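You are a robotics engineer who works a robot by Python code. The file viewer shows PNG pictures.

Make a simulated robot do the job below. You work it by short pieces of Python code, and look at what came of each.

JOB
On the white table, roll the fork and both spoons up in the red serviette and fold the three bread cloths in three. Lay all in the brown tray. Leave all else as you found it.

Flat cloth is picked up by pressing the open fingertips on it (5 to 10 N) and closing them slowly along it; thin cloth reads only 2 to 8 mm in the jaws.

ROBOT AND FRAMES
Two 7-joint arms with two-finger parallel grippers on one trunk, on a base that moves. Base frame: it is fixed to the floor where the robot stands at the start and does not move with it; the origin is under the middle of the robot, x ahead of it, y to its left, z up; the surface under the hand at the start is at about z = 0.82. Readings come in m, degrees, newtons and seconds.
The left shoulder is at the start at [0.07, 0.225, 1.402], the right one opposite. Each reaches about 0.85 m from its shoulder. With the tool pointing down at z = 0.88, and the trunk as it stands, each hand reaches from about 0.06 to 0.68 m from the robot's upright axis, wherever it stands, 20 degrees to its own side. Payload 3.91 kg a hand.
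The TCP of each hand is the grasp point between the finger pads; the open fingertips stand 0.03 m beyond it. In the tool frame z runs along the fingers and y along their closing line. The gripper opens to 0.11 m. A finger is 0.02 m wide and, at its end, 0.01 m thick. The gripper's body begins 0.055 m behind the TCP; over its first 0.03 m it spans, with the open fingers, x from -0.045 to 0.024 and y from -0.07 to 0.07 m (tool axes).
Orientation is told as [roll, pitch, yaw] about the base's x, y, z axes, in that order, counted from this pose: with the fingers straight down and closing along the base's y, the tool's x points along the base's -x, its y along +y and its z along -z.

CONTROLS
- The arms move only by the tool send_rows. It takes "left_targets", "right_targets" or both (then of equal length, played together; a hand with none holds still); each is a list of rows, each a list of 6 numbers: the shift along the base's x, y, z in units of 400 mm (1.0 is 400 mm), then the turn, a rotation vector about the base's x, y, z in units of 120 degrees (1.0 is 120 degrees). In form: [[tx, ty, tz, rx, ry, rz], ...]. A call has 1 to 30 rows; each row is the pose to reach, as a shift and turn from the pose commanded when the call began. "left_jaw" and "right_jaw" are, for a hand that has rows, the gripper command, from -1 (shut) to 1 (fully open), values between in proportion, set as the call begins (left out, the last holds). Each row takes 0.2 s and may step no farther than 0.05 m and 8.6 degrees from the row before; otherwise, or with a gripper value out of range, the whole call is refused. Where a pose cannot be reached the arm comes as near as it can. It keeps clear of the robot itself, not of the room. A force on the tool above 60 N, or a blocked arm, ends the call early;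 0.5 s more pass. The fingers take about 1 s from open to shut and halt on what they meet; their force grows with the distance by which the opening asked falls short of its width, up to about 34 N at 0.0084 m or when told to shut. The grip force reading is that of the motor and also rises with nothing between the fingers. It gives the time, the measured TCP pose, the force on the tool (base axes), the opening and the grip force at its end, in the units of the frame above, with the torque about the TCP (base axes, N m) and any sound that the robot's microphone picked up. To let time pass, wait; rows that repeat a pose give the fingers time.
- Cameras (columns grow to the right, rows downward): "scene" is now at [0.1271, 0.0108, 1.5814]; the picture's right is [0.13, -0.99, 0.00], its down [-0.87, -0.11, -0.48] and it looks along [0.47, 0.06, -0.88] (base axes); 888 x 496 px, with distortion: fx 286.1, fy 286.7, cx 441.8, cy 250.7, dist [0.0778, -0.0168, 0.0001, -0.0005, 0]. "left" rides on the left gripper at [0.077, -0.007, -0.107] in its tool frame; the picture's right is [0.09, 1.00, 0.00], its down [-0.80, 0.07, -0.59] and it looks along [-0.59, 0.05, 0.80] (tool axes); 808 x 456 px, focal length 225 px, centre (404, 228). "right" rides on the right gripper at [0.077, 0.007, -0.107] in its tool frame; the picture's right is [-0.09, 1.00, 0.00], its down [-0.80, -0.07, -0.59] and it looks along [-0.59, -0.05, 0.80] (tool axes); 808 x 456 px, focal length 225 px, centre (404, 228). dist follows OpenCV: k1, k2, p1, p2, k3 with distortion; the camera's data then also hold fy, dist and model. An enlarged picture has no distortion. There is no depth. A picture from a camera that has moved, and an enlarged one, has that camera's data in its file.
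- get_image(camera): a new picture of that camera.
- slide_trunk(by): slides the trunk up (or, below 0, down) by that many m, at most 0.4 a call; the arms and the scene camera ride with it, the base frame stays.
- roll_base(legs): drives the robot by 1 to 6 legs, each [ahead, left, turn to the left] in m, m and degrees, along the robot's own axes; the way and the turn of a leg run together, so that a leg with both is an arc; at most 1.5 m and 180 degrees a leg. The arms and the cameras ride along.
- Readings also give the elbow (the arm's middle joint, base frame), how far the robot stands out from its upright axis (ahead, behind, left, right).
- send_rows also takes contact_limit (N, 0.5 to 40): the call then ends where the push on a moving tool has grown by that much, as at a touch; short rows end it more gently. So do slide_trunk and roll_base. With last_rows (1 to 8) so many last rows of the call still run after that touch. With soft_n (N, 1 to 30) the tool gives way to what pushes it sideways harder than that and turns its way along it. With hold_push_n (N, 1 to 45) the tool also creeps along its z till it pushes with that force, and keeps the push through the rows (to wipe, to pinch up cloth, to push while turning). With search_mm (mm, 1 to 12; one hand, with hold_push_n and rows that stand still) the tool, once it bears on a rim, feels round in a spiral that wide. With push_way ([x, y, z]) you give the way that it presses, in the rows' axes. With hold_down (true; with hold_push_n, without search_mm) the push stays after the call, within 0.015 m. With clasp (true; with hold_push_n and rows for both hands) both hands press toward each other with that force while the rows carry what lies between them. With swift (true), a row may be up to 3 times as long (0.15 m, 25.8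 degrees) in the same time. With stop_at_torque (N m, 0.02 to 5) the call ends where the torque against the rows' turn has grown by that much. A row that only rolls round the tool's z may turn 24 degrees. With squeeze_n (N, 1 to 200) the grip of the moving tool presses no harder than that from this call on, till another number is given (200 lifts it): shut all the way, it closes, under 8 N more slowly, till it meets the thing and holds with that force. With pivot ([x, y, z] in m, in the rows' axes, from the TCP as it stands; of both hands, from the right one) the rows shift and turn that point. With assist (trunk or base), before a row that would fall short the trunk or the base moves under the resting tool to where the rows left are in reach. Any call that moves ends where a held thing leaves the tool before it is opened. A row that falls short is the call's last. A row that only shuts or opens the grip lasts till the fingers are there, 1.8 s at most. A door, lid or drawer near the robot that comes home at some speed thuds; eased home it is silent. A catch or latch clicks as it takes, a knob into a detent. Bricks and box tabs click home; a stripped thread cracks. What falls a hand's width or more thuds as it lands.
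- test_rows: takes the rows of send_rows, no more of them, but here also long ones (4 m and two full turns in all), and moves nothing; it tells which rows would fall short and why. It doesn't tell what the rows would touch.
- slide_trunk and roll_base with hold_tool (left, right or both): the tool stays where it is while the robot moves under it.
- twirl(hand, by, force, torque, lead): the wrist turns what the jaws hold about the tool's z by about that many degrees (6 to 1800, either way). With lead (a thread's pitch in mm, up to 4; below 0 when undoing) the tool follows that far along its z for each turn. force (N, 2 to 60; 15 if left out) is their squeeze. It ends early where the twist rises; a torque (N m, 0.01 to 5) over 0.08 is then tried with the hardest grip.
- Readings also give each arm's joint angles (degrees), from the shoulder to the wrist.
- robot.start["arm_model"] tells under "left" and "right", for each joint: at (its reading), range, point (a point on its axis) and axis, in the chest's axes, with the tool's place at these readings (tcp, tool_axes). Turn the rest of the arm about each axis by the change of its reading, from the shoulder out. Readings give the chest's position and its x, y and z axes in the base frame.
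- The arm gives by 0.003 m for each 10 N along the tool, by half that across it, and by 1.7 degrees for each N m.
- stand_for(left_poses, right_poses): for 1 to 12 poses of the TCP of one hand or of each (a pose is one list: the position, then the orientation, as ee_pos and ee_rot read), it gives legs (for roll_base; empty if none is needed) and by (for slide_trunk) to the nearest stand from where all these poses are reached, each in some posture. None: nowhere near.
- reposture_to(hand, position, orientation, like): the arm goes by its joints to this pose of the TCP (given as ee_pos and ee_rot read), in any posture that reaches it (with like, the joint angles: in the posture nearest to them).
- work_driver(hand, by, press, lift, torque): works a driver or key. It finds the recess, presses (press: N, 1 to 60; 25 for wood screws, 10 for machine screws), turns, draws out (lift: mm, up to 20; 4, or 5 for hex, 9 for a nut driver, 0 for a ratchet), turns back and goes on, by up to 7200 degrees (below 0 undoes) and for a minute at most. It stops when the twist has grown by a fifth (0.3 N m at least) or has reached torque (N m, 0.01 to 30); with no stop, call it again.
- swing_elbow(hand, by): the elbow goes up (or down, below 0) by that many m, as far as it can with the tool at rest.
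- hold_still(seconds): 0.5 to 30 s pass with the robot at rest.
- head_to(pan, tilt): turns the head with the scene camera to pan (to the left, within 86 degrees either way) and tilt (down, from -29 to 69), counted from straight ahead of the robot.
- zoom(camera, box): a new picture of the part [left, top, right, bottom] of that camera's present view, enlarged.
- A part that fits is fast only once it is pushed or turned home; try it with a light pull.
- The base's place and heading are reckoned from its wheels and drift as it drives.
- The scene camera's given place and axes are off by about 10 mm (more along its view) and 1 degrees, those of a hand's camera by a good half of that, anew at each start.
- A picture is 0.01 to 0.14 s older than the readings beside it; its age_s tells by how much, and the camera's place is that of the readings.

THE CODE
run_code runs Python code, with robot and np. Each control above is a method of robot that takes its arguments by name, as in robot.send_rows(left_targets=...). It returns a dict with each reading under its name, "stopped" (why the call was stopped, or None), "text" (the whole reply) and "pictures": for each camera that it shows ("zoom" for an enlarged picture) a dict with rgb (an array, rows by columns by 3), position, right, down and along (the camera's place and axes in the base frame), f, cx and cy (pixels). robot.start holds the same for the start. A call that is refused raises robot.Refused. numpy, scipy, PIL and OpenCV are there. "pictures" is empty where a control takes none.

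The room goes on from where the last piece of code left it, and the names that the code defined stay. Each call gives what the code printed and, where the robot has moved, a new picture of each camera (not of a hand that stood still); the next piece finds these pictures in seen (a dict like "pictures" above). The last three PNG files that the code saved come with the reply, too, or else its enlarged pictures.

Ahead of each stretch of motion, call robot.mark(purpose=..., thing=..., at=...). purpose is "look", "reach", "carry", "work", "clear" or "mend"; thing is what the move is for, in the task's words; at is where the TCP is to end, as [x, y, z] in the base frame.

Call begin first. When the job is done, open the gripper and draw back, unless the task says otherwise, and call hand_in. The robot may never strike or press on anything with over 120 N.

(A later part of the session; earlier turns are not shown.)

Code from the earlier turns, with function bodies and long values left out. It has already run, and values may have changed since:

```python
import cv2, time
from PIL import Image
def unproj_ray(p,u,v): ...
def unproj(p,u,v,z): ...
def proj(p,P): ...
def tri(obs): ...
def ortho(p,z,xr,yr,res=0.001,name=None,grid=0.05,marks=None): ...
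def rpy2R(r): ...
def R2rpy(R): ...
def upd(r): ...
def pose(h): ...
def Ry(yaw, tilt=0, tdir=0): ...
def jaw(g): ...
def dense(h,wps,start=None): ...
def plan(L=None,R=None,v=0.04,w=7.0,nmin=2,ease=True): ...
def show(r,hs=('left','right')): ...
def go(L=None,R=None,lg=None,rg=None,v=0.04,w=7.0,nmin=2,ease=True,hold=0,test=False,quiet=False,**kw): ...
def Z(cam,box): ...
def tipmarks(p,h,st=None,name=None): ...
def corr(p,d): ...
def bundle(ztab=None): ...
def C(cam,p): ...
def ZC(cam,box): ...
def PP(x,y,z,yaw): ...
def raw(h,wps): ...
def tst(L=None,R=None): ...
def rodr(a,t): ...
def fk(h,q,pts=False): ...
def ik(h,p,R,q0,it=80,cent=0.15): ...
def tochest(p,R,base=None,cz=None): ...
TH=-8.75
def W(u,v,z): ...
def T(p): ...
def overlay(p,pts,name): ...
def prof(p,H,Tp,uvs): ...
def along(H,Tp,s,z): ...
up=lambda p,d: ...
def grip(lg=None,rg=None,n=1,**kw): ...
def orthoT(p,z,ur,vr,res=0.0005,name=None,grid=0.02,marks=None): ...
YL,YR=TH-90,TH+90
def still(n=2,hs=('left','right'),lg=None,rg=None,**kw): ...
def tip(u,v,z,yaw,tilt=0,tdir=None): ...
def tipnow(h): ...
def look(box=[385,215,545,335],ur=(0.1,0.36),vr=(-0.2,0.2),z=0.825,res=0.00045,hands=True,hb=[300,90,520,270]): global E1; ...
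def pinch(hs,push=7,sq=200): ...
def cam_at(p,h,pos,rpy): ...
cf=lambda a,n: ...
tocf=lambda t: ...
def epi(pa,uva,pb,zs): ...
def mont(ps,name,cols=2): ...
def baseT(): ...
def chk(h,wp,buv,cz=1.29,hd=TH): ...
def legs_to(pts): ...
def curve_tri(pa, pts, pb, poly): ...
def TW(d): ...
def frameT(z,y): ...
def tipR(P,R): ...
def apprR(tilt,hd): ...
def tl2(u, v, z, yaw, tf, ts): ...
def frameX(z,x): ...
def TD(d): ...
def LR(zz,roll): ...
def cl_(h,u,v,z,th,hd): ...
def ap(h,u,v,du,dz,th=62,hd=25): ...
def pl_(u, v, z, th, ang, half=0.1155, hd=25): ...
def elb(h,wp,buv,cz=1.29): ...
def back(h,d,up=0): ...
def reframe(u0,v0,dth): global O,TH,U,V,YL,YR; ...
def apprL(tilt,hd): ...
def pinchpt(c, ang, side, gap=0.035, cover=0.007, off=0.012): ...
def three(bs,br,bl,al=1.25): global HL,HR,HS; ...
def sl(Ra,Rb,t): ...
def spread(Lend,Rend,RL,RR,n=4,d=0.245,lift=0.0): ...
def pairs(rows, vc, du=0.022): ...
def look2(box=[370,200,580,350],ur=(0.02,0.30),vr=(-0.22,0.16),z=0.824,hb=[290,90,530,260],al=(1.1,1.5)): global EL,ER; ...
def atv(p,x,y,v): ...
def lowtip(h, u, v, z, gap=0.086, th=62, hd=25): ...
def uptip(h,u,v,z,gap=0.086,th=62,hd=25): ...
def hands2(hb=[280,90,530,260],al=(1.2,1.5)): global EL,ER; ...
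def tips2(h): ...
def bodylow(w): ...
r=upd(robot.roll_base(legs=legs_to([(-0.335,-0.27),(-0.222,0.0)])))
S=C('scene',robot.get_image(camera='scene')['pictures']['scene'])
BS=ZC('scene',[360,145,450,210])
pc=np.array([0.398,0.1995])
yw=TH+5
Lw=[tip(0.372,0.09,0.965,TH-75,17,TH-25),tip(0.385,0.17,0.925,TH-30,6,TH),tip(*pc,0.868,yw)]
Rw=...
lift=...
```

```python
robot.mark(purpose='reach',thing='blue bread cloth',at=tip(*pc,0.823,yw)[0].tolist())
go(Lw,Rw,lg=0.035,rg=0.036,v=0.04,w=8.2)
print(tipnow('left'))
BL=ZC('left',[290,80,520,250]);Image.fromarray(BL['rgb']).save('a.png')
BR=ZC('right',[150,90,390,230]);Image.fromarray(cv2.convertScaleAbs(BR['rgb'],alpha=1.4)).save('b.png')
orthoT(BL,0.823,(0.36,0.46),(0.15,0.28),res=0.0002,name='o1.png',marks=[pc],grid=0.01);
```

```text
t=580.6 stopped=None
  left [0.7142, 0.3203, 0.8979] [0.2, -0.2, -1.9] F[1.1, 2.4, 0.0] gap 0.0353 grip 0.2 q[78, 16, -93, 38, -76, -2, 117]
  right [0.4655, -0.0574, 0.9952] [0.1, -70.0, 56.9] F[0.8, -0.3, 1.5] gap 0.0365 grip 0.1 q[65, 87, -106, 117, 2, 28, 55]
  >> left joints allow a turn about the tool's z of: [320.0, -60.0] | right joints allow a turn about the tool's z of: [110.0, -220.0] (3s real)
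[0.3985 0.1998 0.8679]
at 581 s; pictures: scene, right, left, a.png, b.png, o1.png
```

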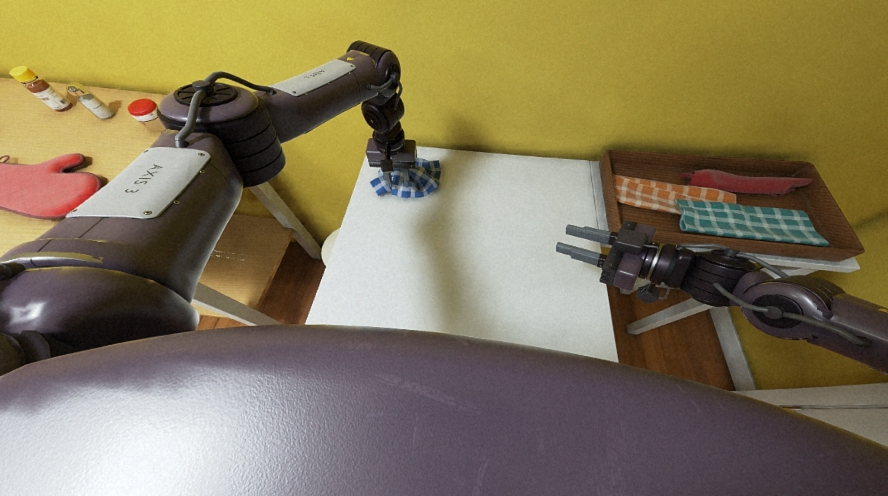

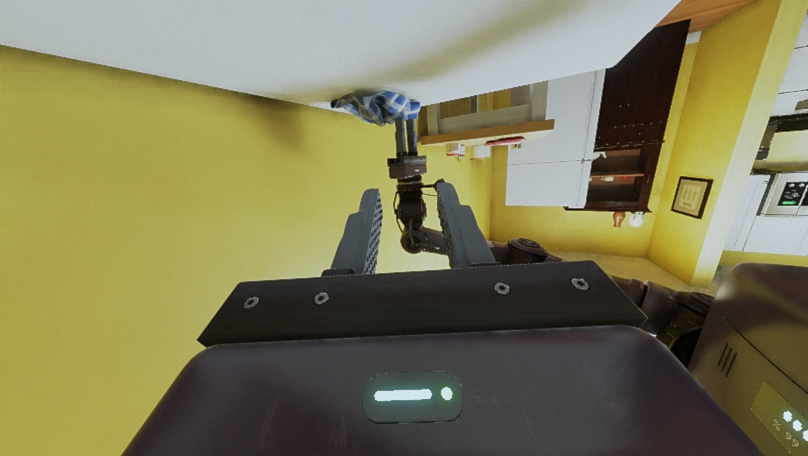

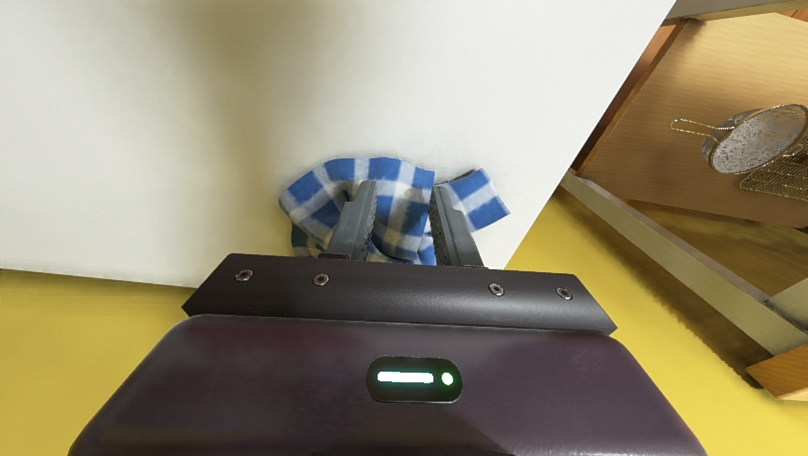

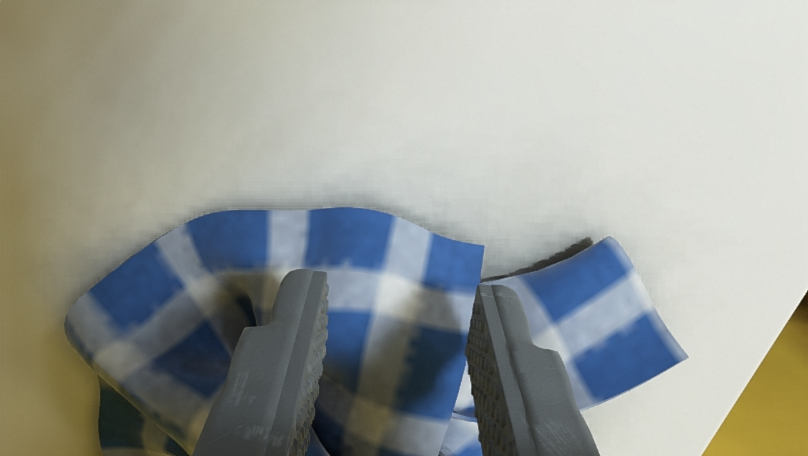

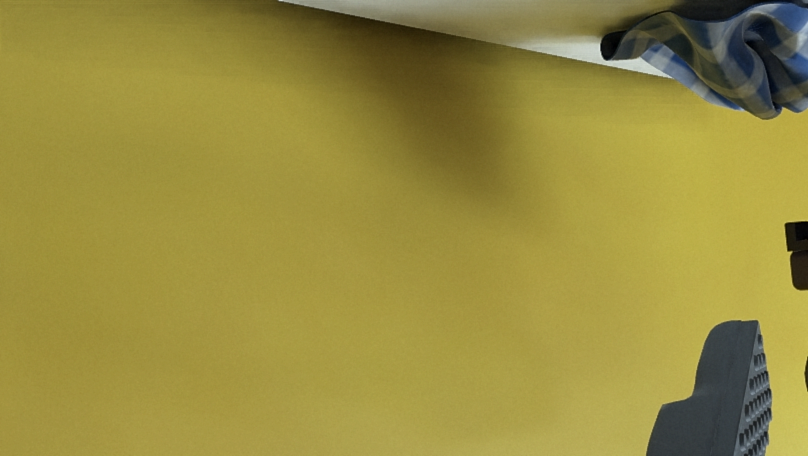

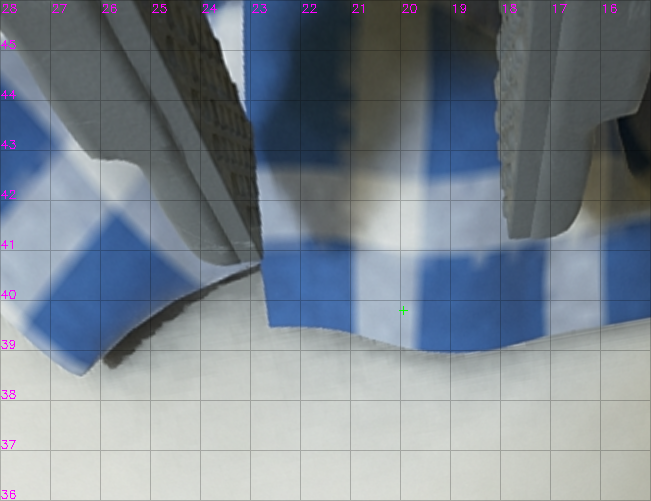

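```python
def tri_o(pa,qa,pb,qb,z=0.823):
    a=proj(pa,W(*qa,z))[0];b=proj(pb,W(*qb,z))[0];X,e=tri([(pa,*a),(pb,*b)]);return T(X).round(4),np.round(np.abs(e).max(),1)
for n,qa,qb in (('corner',(0.3955,0.2255),(0.3945,0.2262)),('hem1',(0.3945,0.2095),(0.393,0.2085)),('hem2',(0.3915,0.1965),(0.390,0.1965)),('hem3',(0.3925,0.170),(0.392,0.171)),('s1',(0.4155,0.2105),(0.4105,0.209)),('s2',(0.415,0.198),(0.4095,0.196)),('s3',(0.4155,0.172),(0.4105,0.172)),('s4',(0.432,0.213),(0.4265,0.209)),('B1',(0.433,0.2995),None),('B1fold',(0.3865,0.2615),(0.3848,0.264))):
    if qb is None:
        a=proj(BS,W(*qa,0.823))[0];X,e=tri([(BS,*a),(BL,688,357)]);print(n,T(X).round(4),e)
    else: print(n,tri_o(BS,qa,BL,qb))
BR=ZC('right',[330,75,440,135]);Image.fromarray(cv2.convertScaleAbs(BR['rgb'],alpha=1.6)).save('b.png')
```

```text
corner (array([0.3938, 0.2253, 0.8252]), np.float64(1.5))
hem1 (array([0.3913, 0.2081, 0.8272]), np.float64(0.5))
hem2 (array([0.3892, 0.196 , 0.8257]), np.float64(1.1))
hem3 (array([0.3926, 0.1705, 0.8222]), np.float64(1.4))
s1 (array([0.4044, 0.2069, 0.8364]), np.float64(1.7))
s2 (array([0.4037, 0.1947, 0.8364]), np.float64(2.2))
s3 (array([0.4089, 0.1714, 0.8293]), np.float64(4.0))
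s4 (array([0.4146, 0.2064, 0.8441]), np.float64(0.2))
B1 [0.4021 0.283  0.8606] [array([-0.5, -0.7]), array([-0.5, -0.8])]
B1fold (array([0.3827, 0.2605, 0.8286]), np.float64(3.2))
at 581 s; pictures: b.png
```

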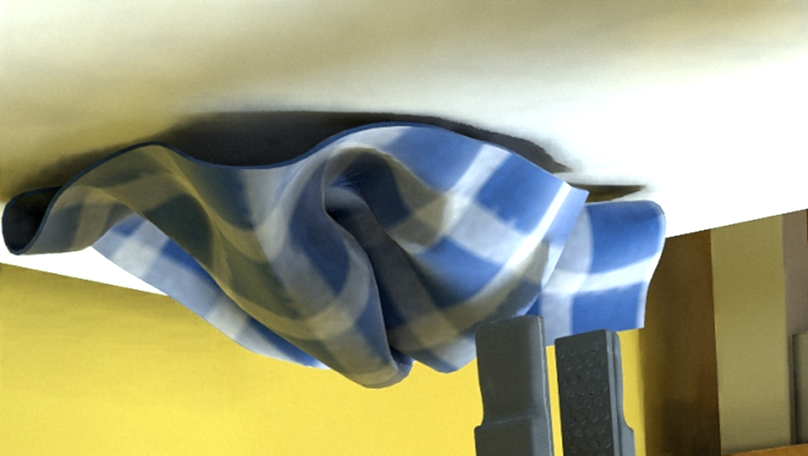

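```python
pc=np.array([0.3975,0.2000])
go([tip(*pc,0.8235,yw)],None,v=0.014,nmin=3,hold=1)
print(tipnow('left'))
BL=ZC('left',[290,90,520,260]);Image.fromarray(BL['rgb']).save('a.png')
```

```text
t=582.6 stopped=None
  left [0.7128, 0.3196, 0.8541] [0.0, 0.1, -2.1] F[2.6, 3.2, 0.9] gap 0.0353 grip 0.1 q[74, 12, -95, 29, -72, -1, 113]
  >> left joints allow a turn about the tool's z of: [320.0, -70.0] (4s real)
[0.397  0.1988 0.8241]
at 583 s; pictures: scene, left, a.png
```

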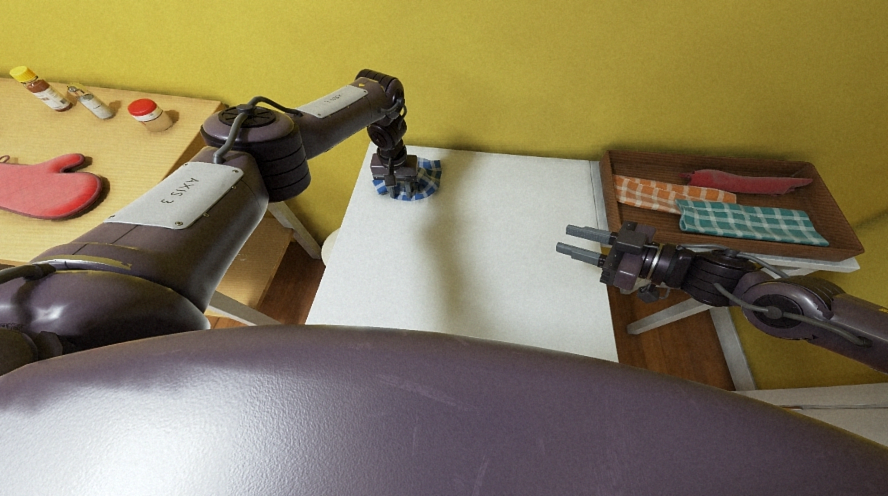

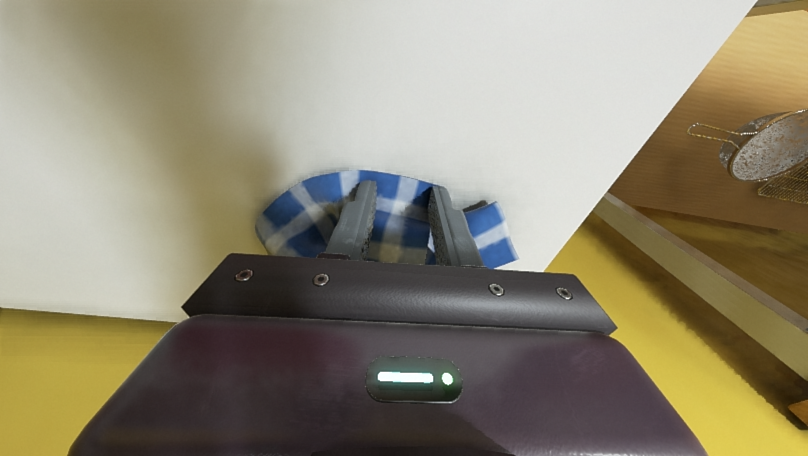

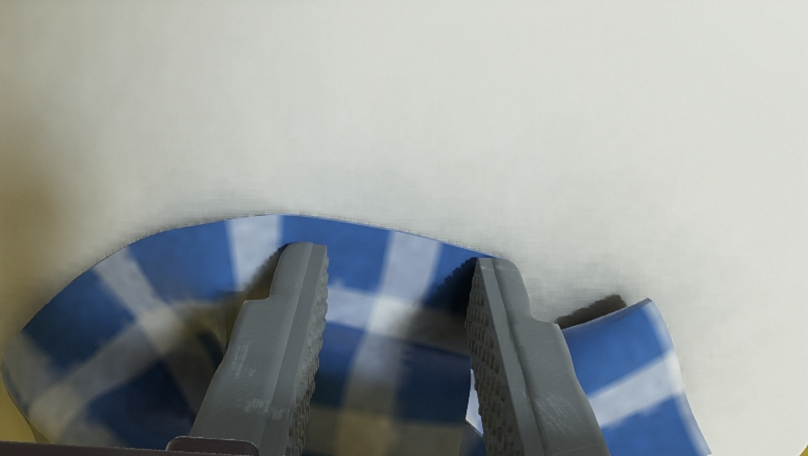

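```python
pinch(('left',))
print(tipnow('left'))
BL=ZC('left',[290,90,520,260]);Image.fromarray(BL['rgb']).save('a.png')
```

```text
t=583.3 stopped=None
  left [0.7134, 0.3199, 0.8519] [-0.1, 0.0, -2.0] F[2.4, 0.4, 7.3] gap 0.0353 grip 0.1 q[74, 11, -95, 28, -72, 0, 112]
t=588.5 stopped=None
  left [0.7129, 0.3198, 0.8522] [-0.1, 0.0, -2.0] F[0.9, 1.4, 7.2] gap 0.0072 grip 4.6 q[74, 11, -95, 28, -72, 0, 112]
[0.3971 0.199  0.8222]
at 589 s; pictures: scene, left, a.png
```

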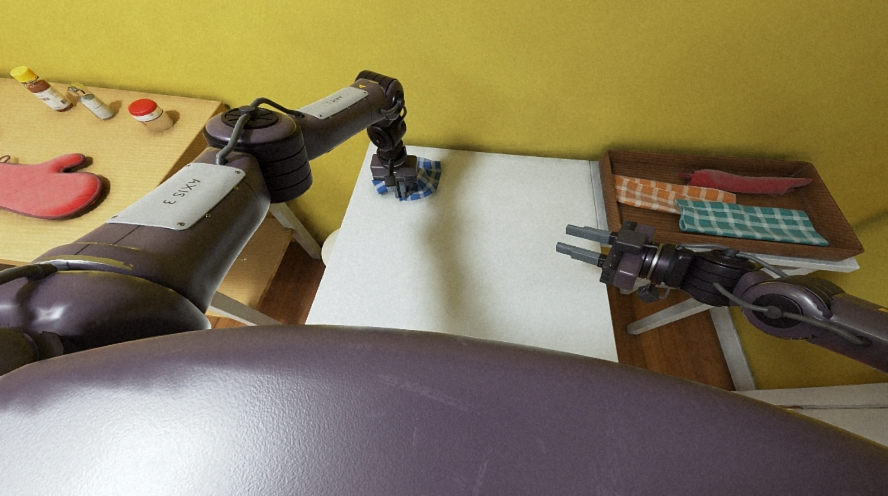

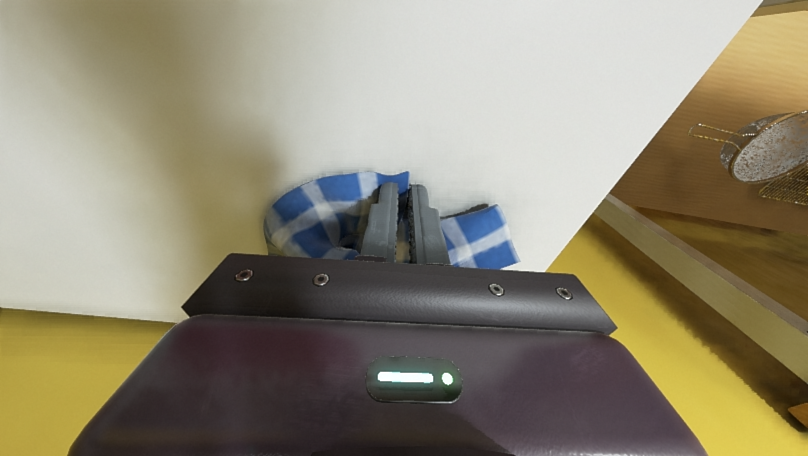

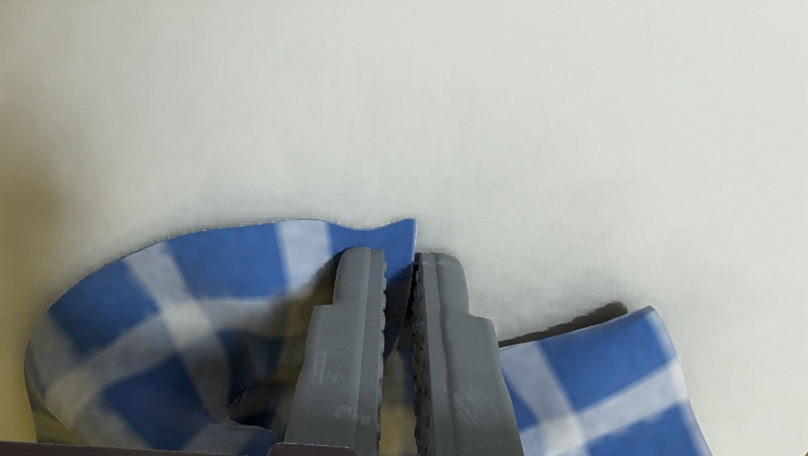

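```python
BL=ZC('left',[360,155,450,235]);Image.fromarray(cv2.convertScaleAbs(BL['rgb'],alpha=1.6)).save('a.png')
BR=ZC('right',[365,80,435,125]);Image.fromarray(cv2.convertScaleAbs(BR['rgb'],alpha=1.6)).save('b.png')
BS=ZC('scene',[375,170,430,210]);Image.fromarray(cv2.convertScaleAbs(BS['rgb'],alpha=1.5)).save('c.png')
```

```text
at 589 s; pictures: a.png, b.png, c.png
```

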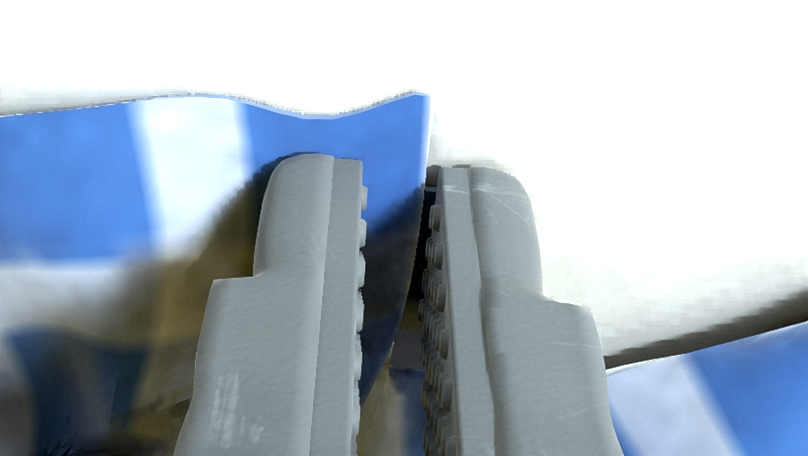

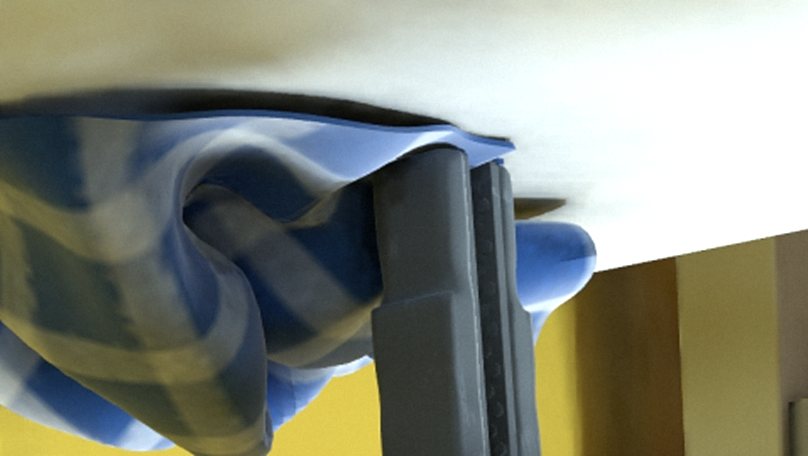

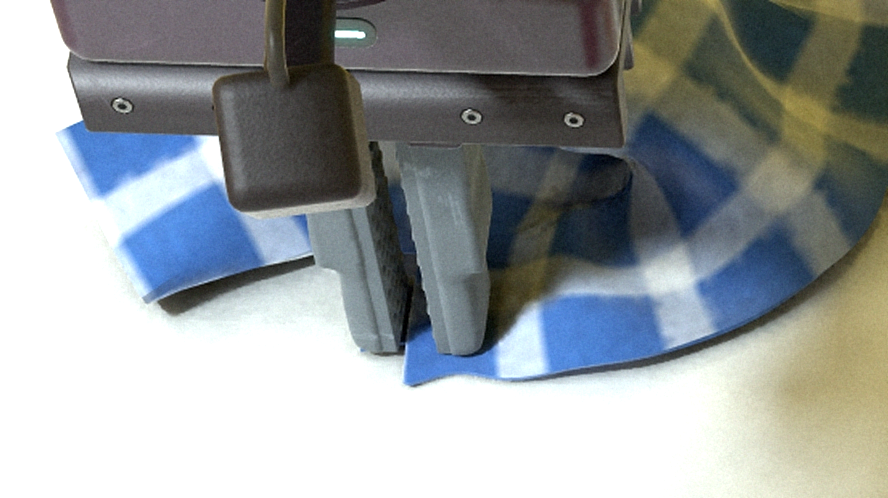

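```python
robot.mark(purpose='mend',thing='blue bread cloth',at=pose('left')[0].tolist())
still(1,('left',),lg=0.034,hold_push_n=5)
print(tipnow('left'))
BL=ZC('left',[330,145,480,245]);Image.fromarray(cv2.convertScaleAbs(BL['rgb'],alpha=1.3)).save('a.png')
BS=ZC('scene',[375,170,430,210]);Image.fromarray(cv2.convertScaleAbs(BS['rgb'],alpha=1.4)).save('c.png')
```

```text
t=589.3 stopped=None
  left [0.7133, 0.3204, 0.852] [0.0, 0.0, -2.0] F[2.2, 2.4, 4.9] gap 0.0342 grip 0.1 q[74, 12, -95, 28, -72, 0, 112]
[0.3975 0.1997 0.822 ]
at 589 s; pictures: scene, left, a.png, c.png
```

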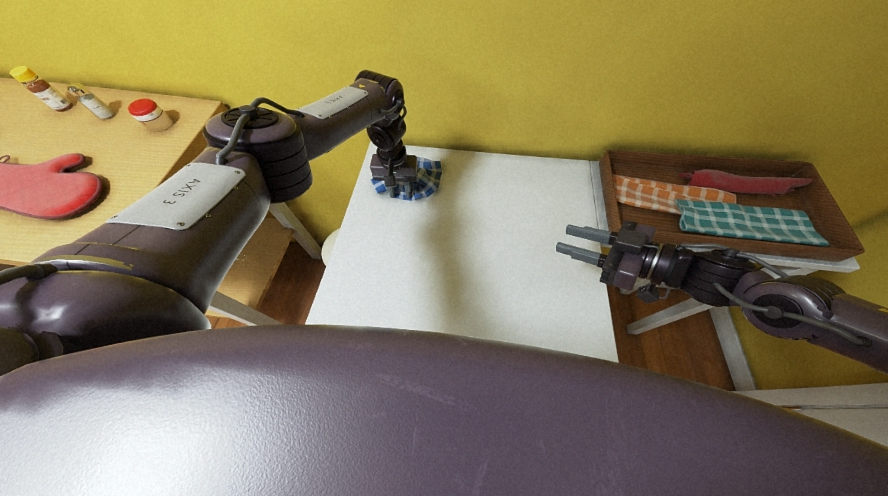

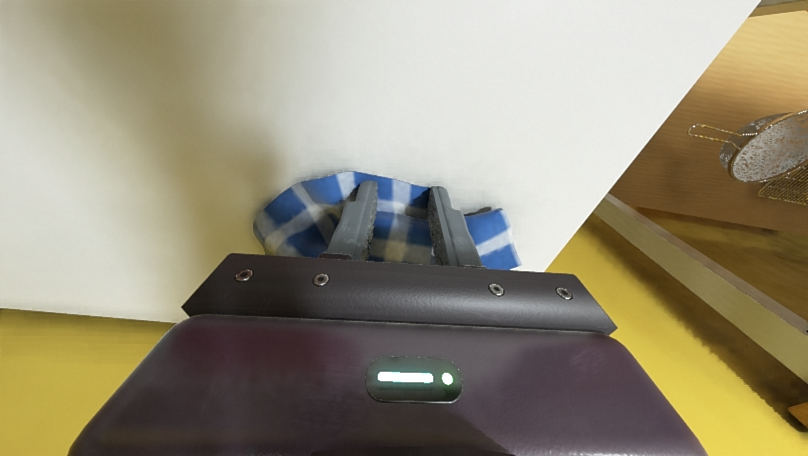

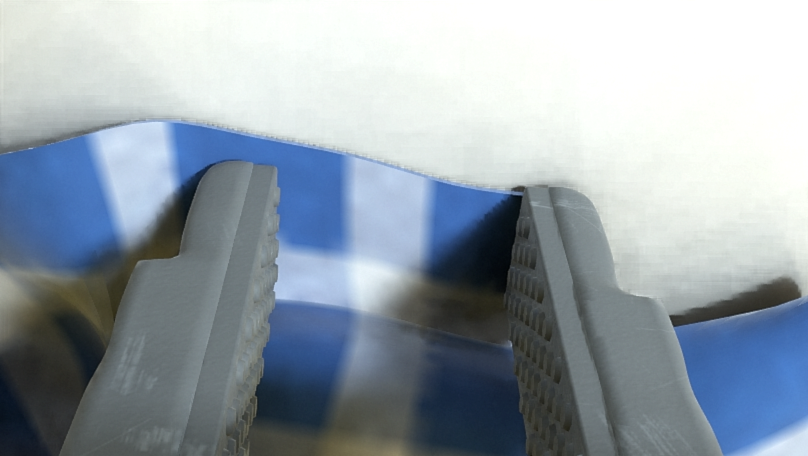

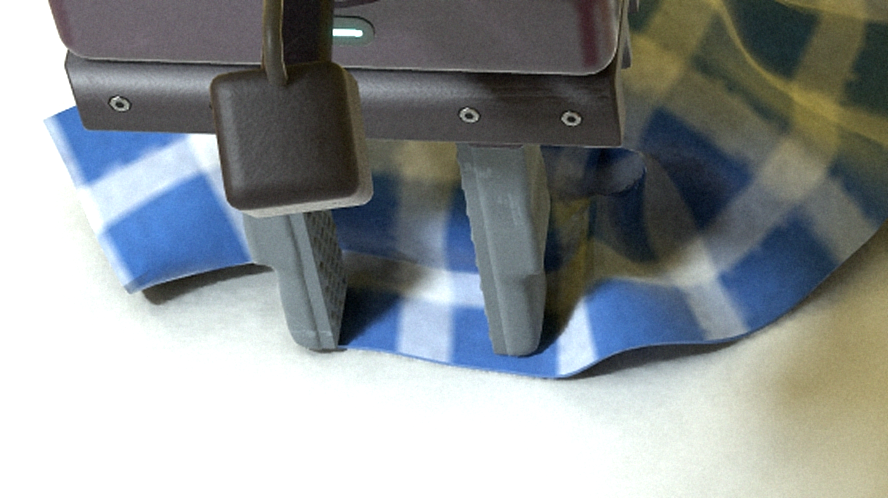

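```python
tn=tipnow('left')
go([tip(tn[0]-0.07,tn[1]-0.005,0.8212,yw)],None,v=0.015)
print(tipnow('left'))
BL=ZC('left',[300,120,510,260]);Image.fromarray(cv2.convertScaleAbs(BL['rgb'],alpha=1.2)).save('a.png')
BR=ZC('right',[340,70,470,145]);Image.fromarray(cv2.convertScaleAbs(BR['rgb'],alpha=1.5)).save('b.png')
```

```text
t=590.9 stopped=None
  left [0.6414, 0.3237, 0.8519] [-0.1, -0.2, -2.0] F[3.9, 2.3, 3.8] gap 0.0346 grip 0.1 q[70, 29, -89, 64, -73, -12, 128]
  >> left joints allow a turn about the tool's z of: [330.0, -50.0] (6s real)
[0.3258 0.1942 0.8219]
at 591 s; pictures: scene, left, a.png, b.png
```

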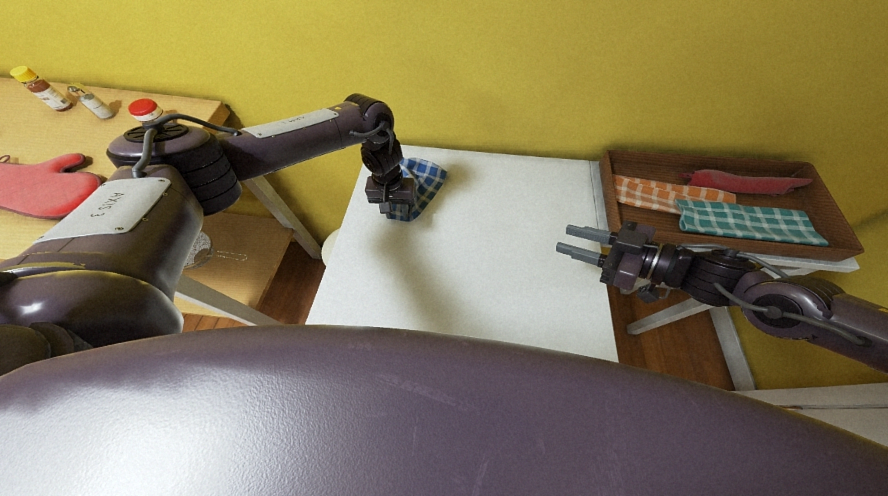

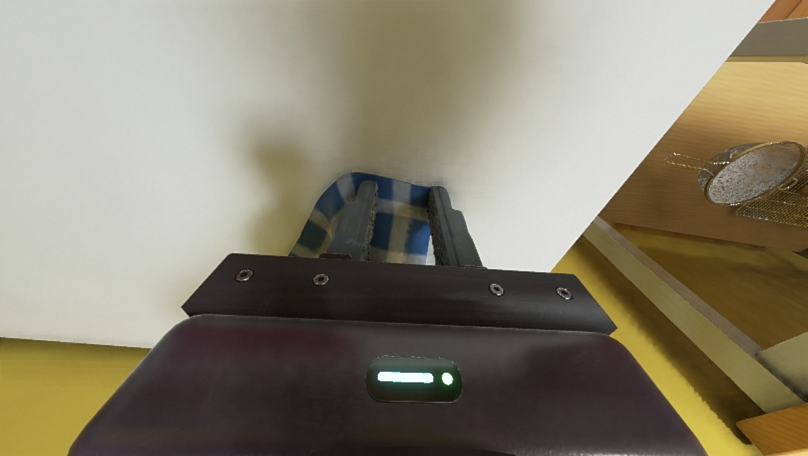

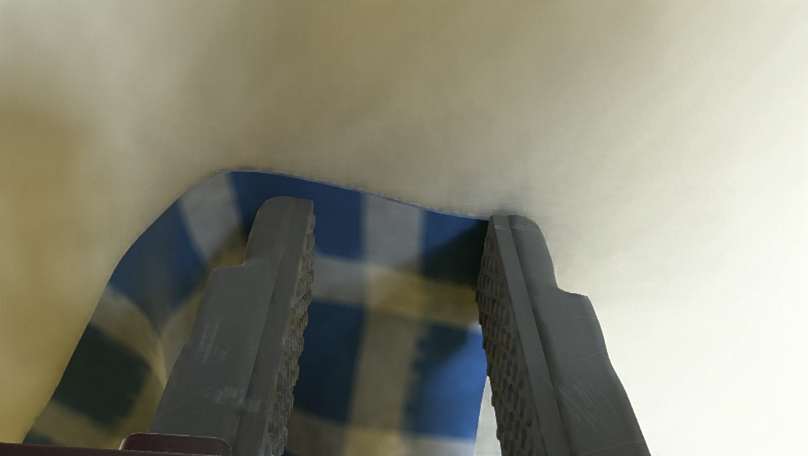

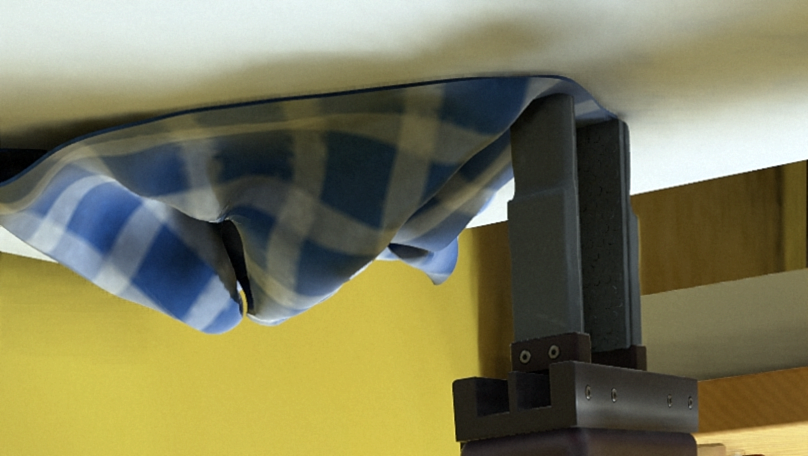

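```python
still(1,('left',),lg=0,hold_push_n=6,squeeze_n=200)
print(tipnow('left'))
BL=ZC('left',[330,145,480,245]);Image.fromarray(cv2.convertScaleAbs(BL['rgb'],alpha=1.6)).save('a.png')
BR=ZC('right',[340,70,470,145]);Image.fromarray(cv2.convertScaleAbs(BR['rgb'],alpha=1.5)).save('b.png')
```

```text
t=592.9 stopped=None
  left [0.6414, 0.3232, 0.8519] [-0.2, 0.0, -1.9] F[2.5, 0.3, 6.6] gap 0.0019 grip 32.8 q[69, 29, -89, 64, -73, -12, 128]
[0.3258 0.1936 0.8219]
at 593 s; pictures: scene, left, a.png, b.png
```

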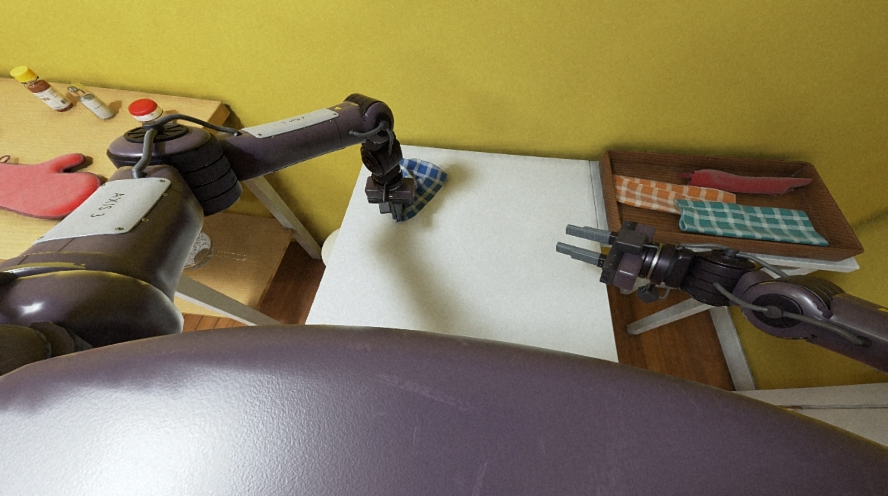

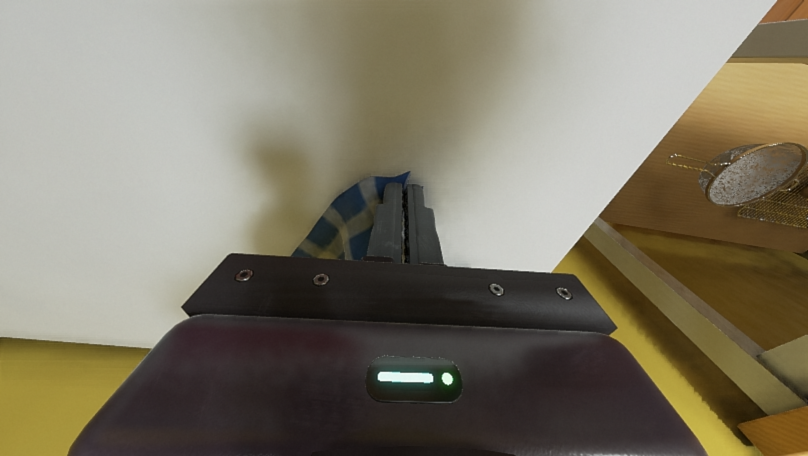

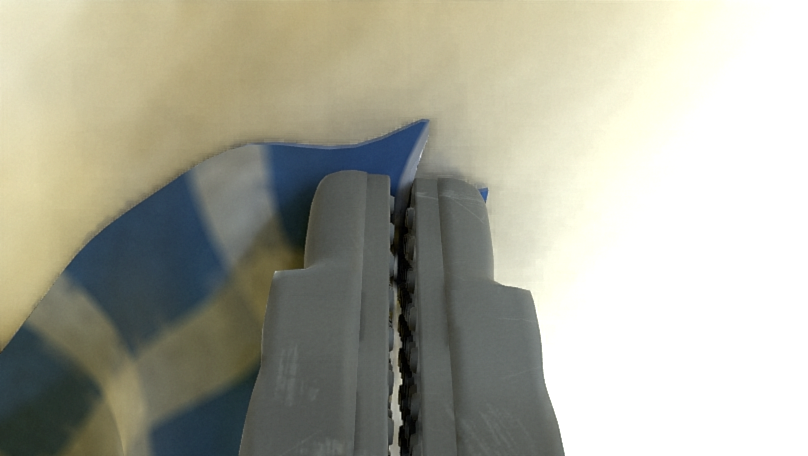

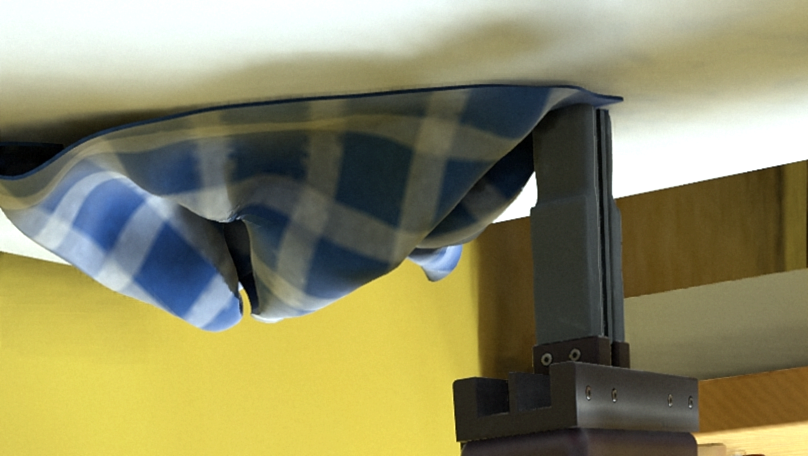

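```python
lift=[tip(0.322,0.19,0.85,TH-8),tip(0.305,0.16,0.92,TH-55,3,TH),tip(0.30,0.12,1.02,TH-105,15,TH),tip(0.30,0.08,1.15,TH-150,36,TH-8),tip(0.31,0.06,1.20,YL-105,50,TH-15)]
t_=go(lift,None,v=0.035,w=8.2,test=True)
if 'every row' in t_['text']:
    robot.mark(purpose='work',thing='blue bread cloth',at=lift[-1][0].tolist())
    go(lift,None,v=0.035,w=8.2)
    time.sleep(1.0)
    three([330,70,520,260],[260,0,560,270],[250,100,560,280],al=1.3)
```

```text
27 rows: left hand would fall short: row 24, 25, 26, 27 (row 24: joint 5, 7 at its end (1 is at the shoulder); short by 0.004 m and 164.0 degrees; another posture of the arm reaches the last pose; with assist the robot looks for a place from which the rows are in reach)
at 593 s; pictures: scene
```

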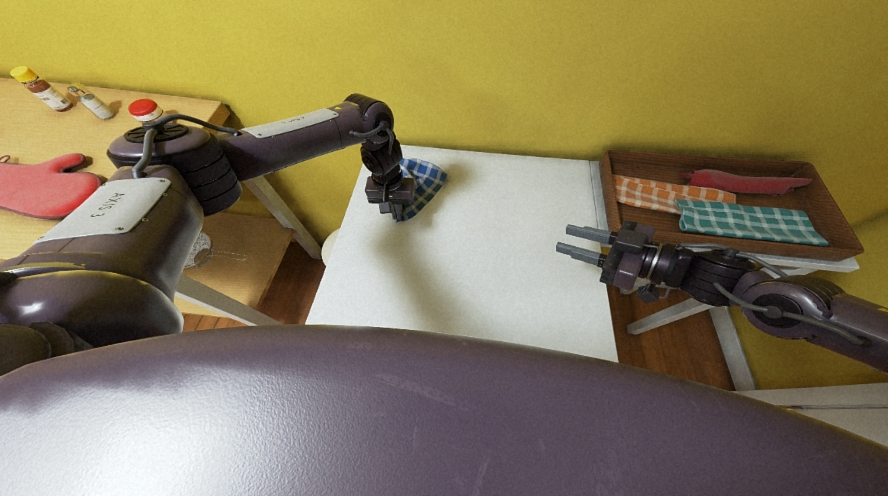

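```python
t_=go(lift[:3],None,v=0.035,w=8.2,test=True)
if 'every row' in t_['text']:
    robot.mark(purpose='work',thing='blue bread cloth',at=lift[-1][0].tolist())
    r=go(lift[:3],None,v=0.035,w=8.2)
    if r['left_finger_gap']>0.001 and r['stopped'] is None:
        t_=go(lift[3:],None,v=0.035,w=8.2,test=True)
        if 'every row' in t_['text']: go(lift[3:],None,v=0.035,w=8.2)
    time.sleep(1.0)
    three([330,70,520,260],[260,0,560,270],[250,100,560,280],al=1.3)
```

```text
15 rows: every row is in reach
t=597.0 stopped=None
  left [0.6014, 0.2545, 1.0458] [14.5, 4.1, -111.3] F[2.3, 3.5, -1.5] gap 0.0019 grip 33.0 q[107, 33, -109, 103, -72, -3, 55]
  >> left joints allow a turn about the tool's z of: [240.0, -120.0] (16s real)
13 rows: every row is in reach
t=600.0 stopped=None
  left [0.5881, 0.2014, 1.2196] [-0.2, 50.0, 158.0] F[0.9, 1.5, -1.8] gap 0.0019 grip 33.1 q[131, 38, -110, 126, -61, -18, -18]
  >> left joints allow a turn about the tool's z of: [170.0, -190.0] (11s real)
at 603 s; pictures: scene, left, a.png, b.png, c.png
```

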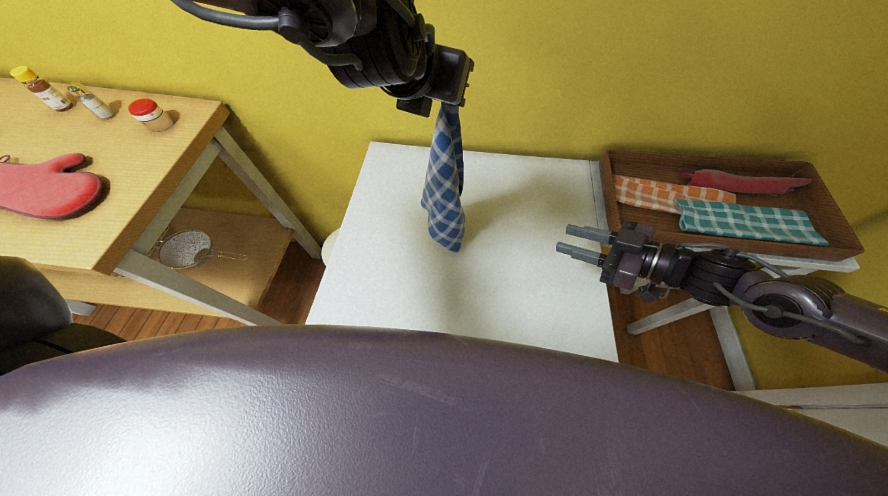

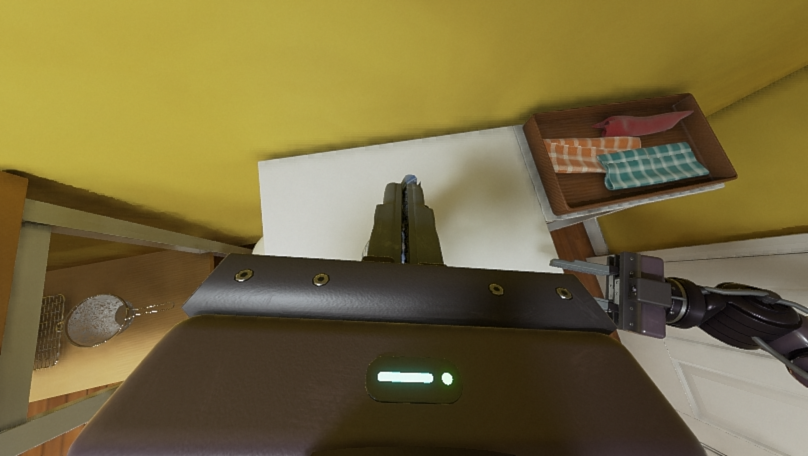

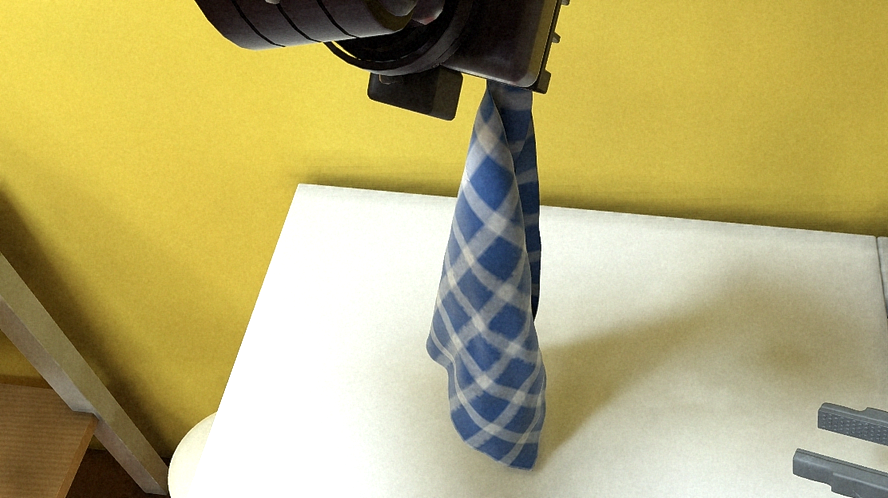

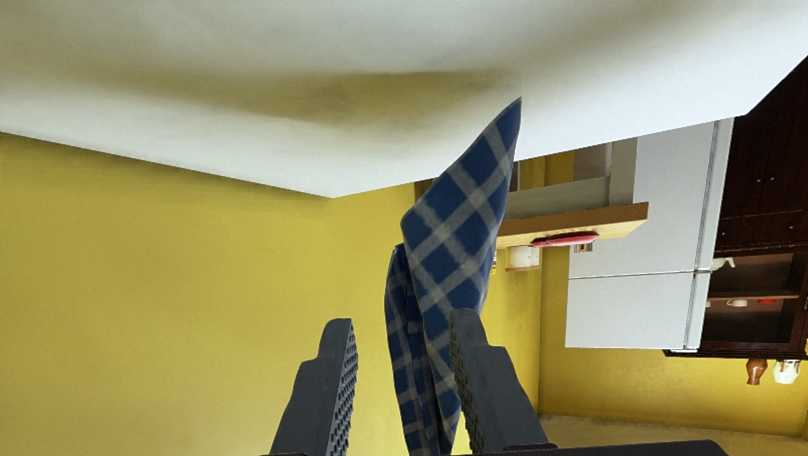

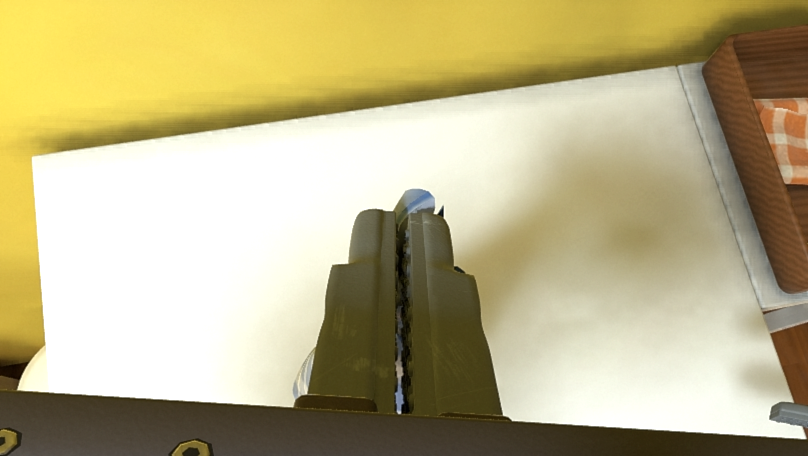

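```python
HS=ZC('scene',[400,95,490,260]);HR=ZC('right',[370,45,490,275]);HR2=ZC('right',[380,105,460,205]);HS2=ZC('scene',[425,100,485,200])
def crop(p,x0,x1,al): return cv2.convertScaleAbs(p['rgb'][:,x0:x1],alpha=al)
Image.fromarray(cv2.convertScaleAbs(HS2['rgb'],alpha=2.0)).save('a.png');Image.fromarray(cv2.convertScaleAbs(HR['rgb'],alpha=2.6)).save('b.png');Image.fromarray(cv2.convertScaleAbs(HR2['rgb'],alpha=3.0)).save('c.png')
```

```text
at 604 s; pictures: a.png, b.png, c.png
```

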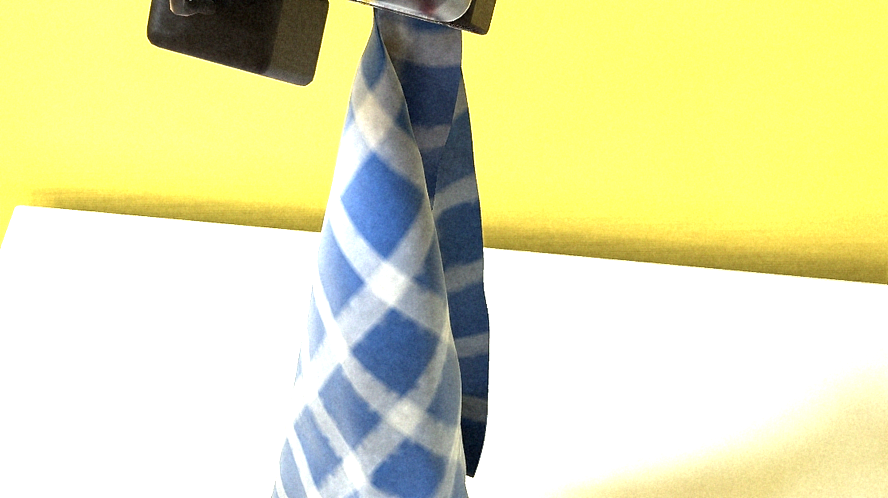

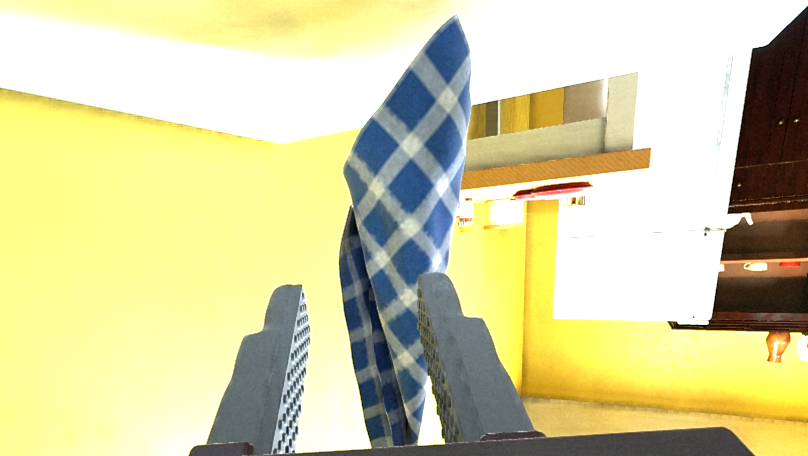

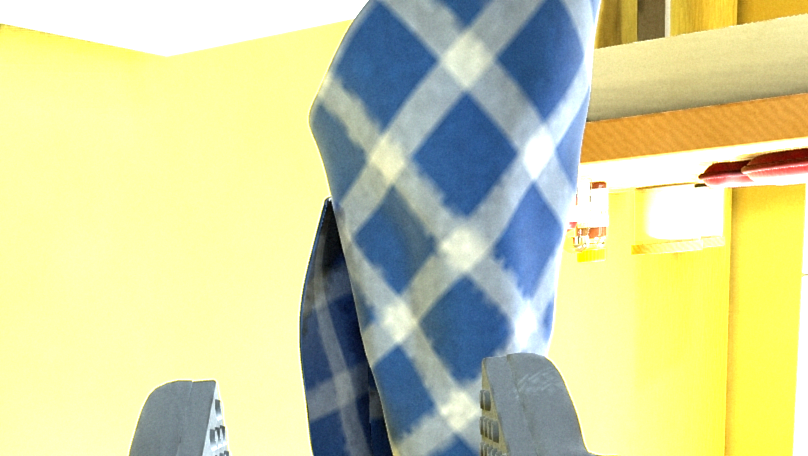

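```python
X,e=tri([(HS2,473,476),(HR2,330,199)]);print('corner',T(X).round(4),e)
HS3=ZC('scene',[405,170,485,260]);Image.fromarray(cv2.convertScaleAbs(HS3['rgb'],alpha=1.6)).save('a.png')
epi(HR,(457,15),HS3,(0.83,0.85,0.87))
epi(HR2,(311,120),HS3,(0.88,0.90,0.92,0.94))
HR3=ZC('right',[385,175,465,270]);Image.fromarray(cv2.convertScaleAbs(HR3['rgb'],alpha=3.5)).save('b.png')
print(tipnow('left'))
```

```text
corner [0.32   0.0264 0.9422] [array([-1.2,  2.4]), array([-2.7,  2.3])]
   z 0.83 [0.233 0.031] [487. 451.]
   z 0.85 [ 0.219 -0.022] [605. 472.]
   z 0.87 [ 0.205 -0.075] [734. 494.]
   z 0.88 [0.466 0.292] [ 32. -58.]
   z 0.9 [0.385 0.14 ] [297.  67.]
   z 0.92 [ 0.303 -0.012] [614. 217.]
   z 0.94 [ 0.222 -0.164] [999. 400.]
[0.3098 0.0605 1.2003]
at 604 s; pictures: a.png, b.png
```

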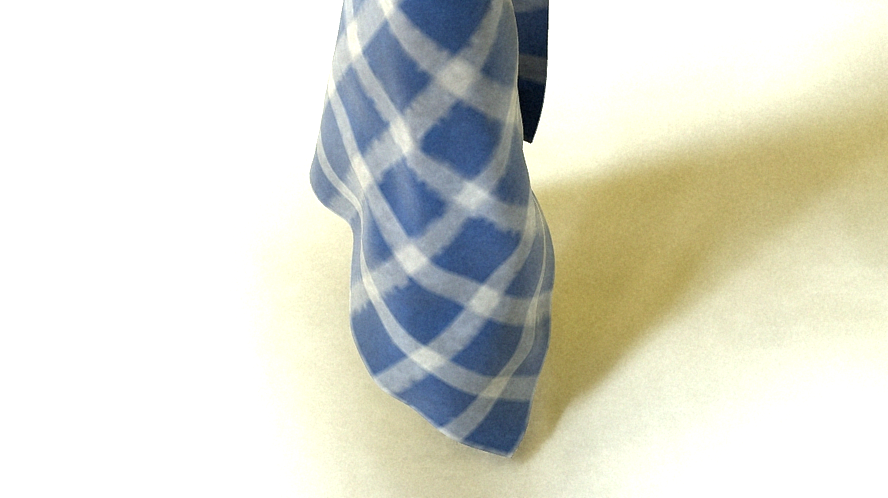

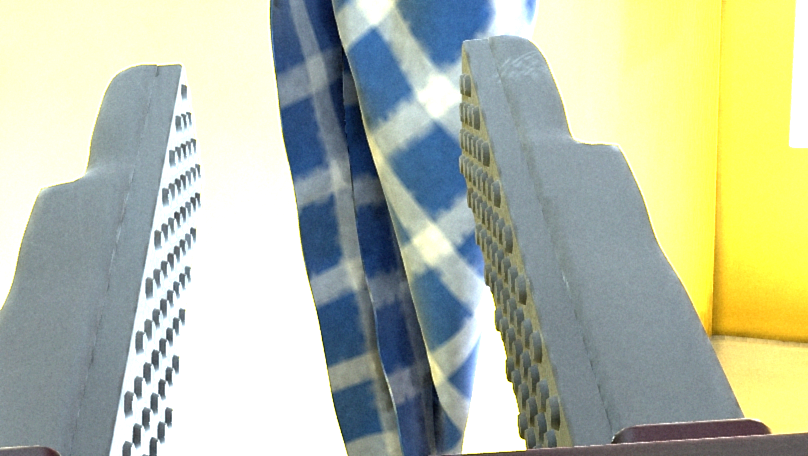

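```python
HS4=ZC('scene',[445,155,480,205]);HR4=ZC('right',[400,135,435,190])
Image.fromarray(cv2.convertScaleAbs(HS4['rgb'],alpha=3.0)).save('a.png');Image.fromarray(cv2.convertScaleAbs(HR4['rgb'],alpha=4.0)).save('b.png')
D=T(X)
print(proj(HS4,X),proj(HR4,X),T(HR4['position']),T(HS4['position']))
```

```text
[[423.6448 408.667 ]] [[285.4551 117.3107]] [ 0.1414 -0.3146  0.9598] [-0.1071  0.0099  1.4713]
at 604 s; pictures: a.png, b.png
```

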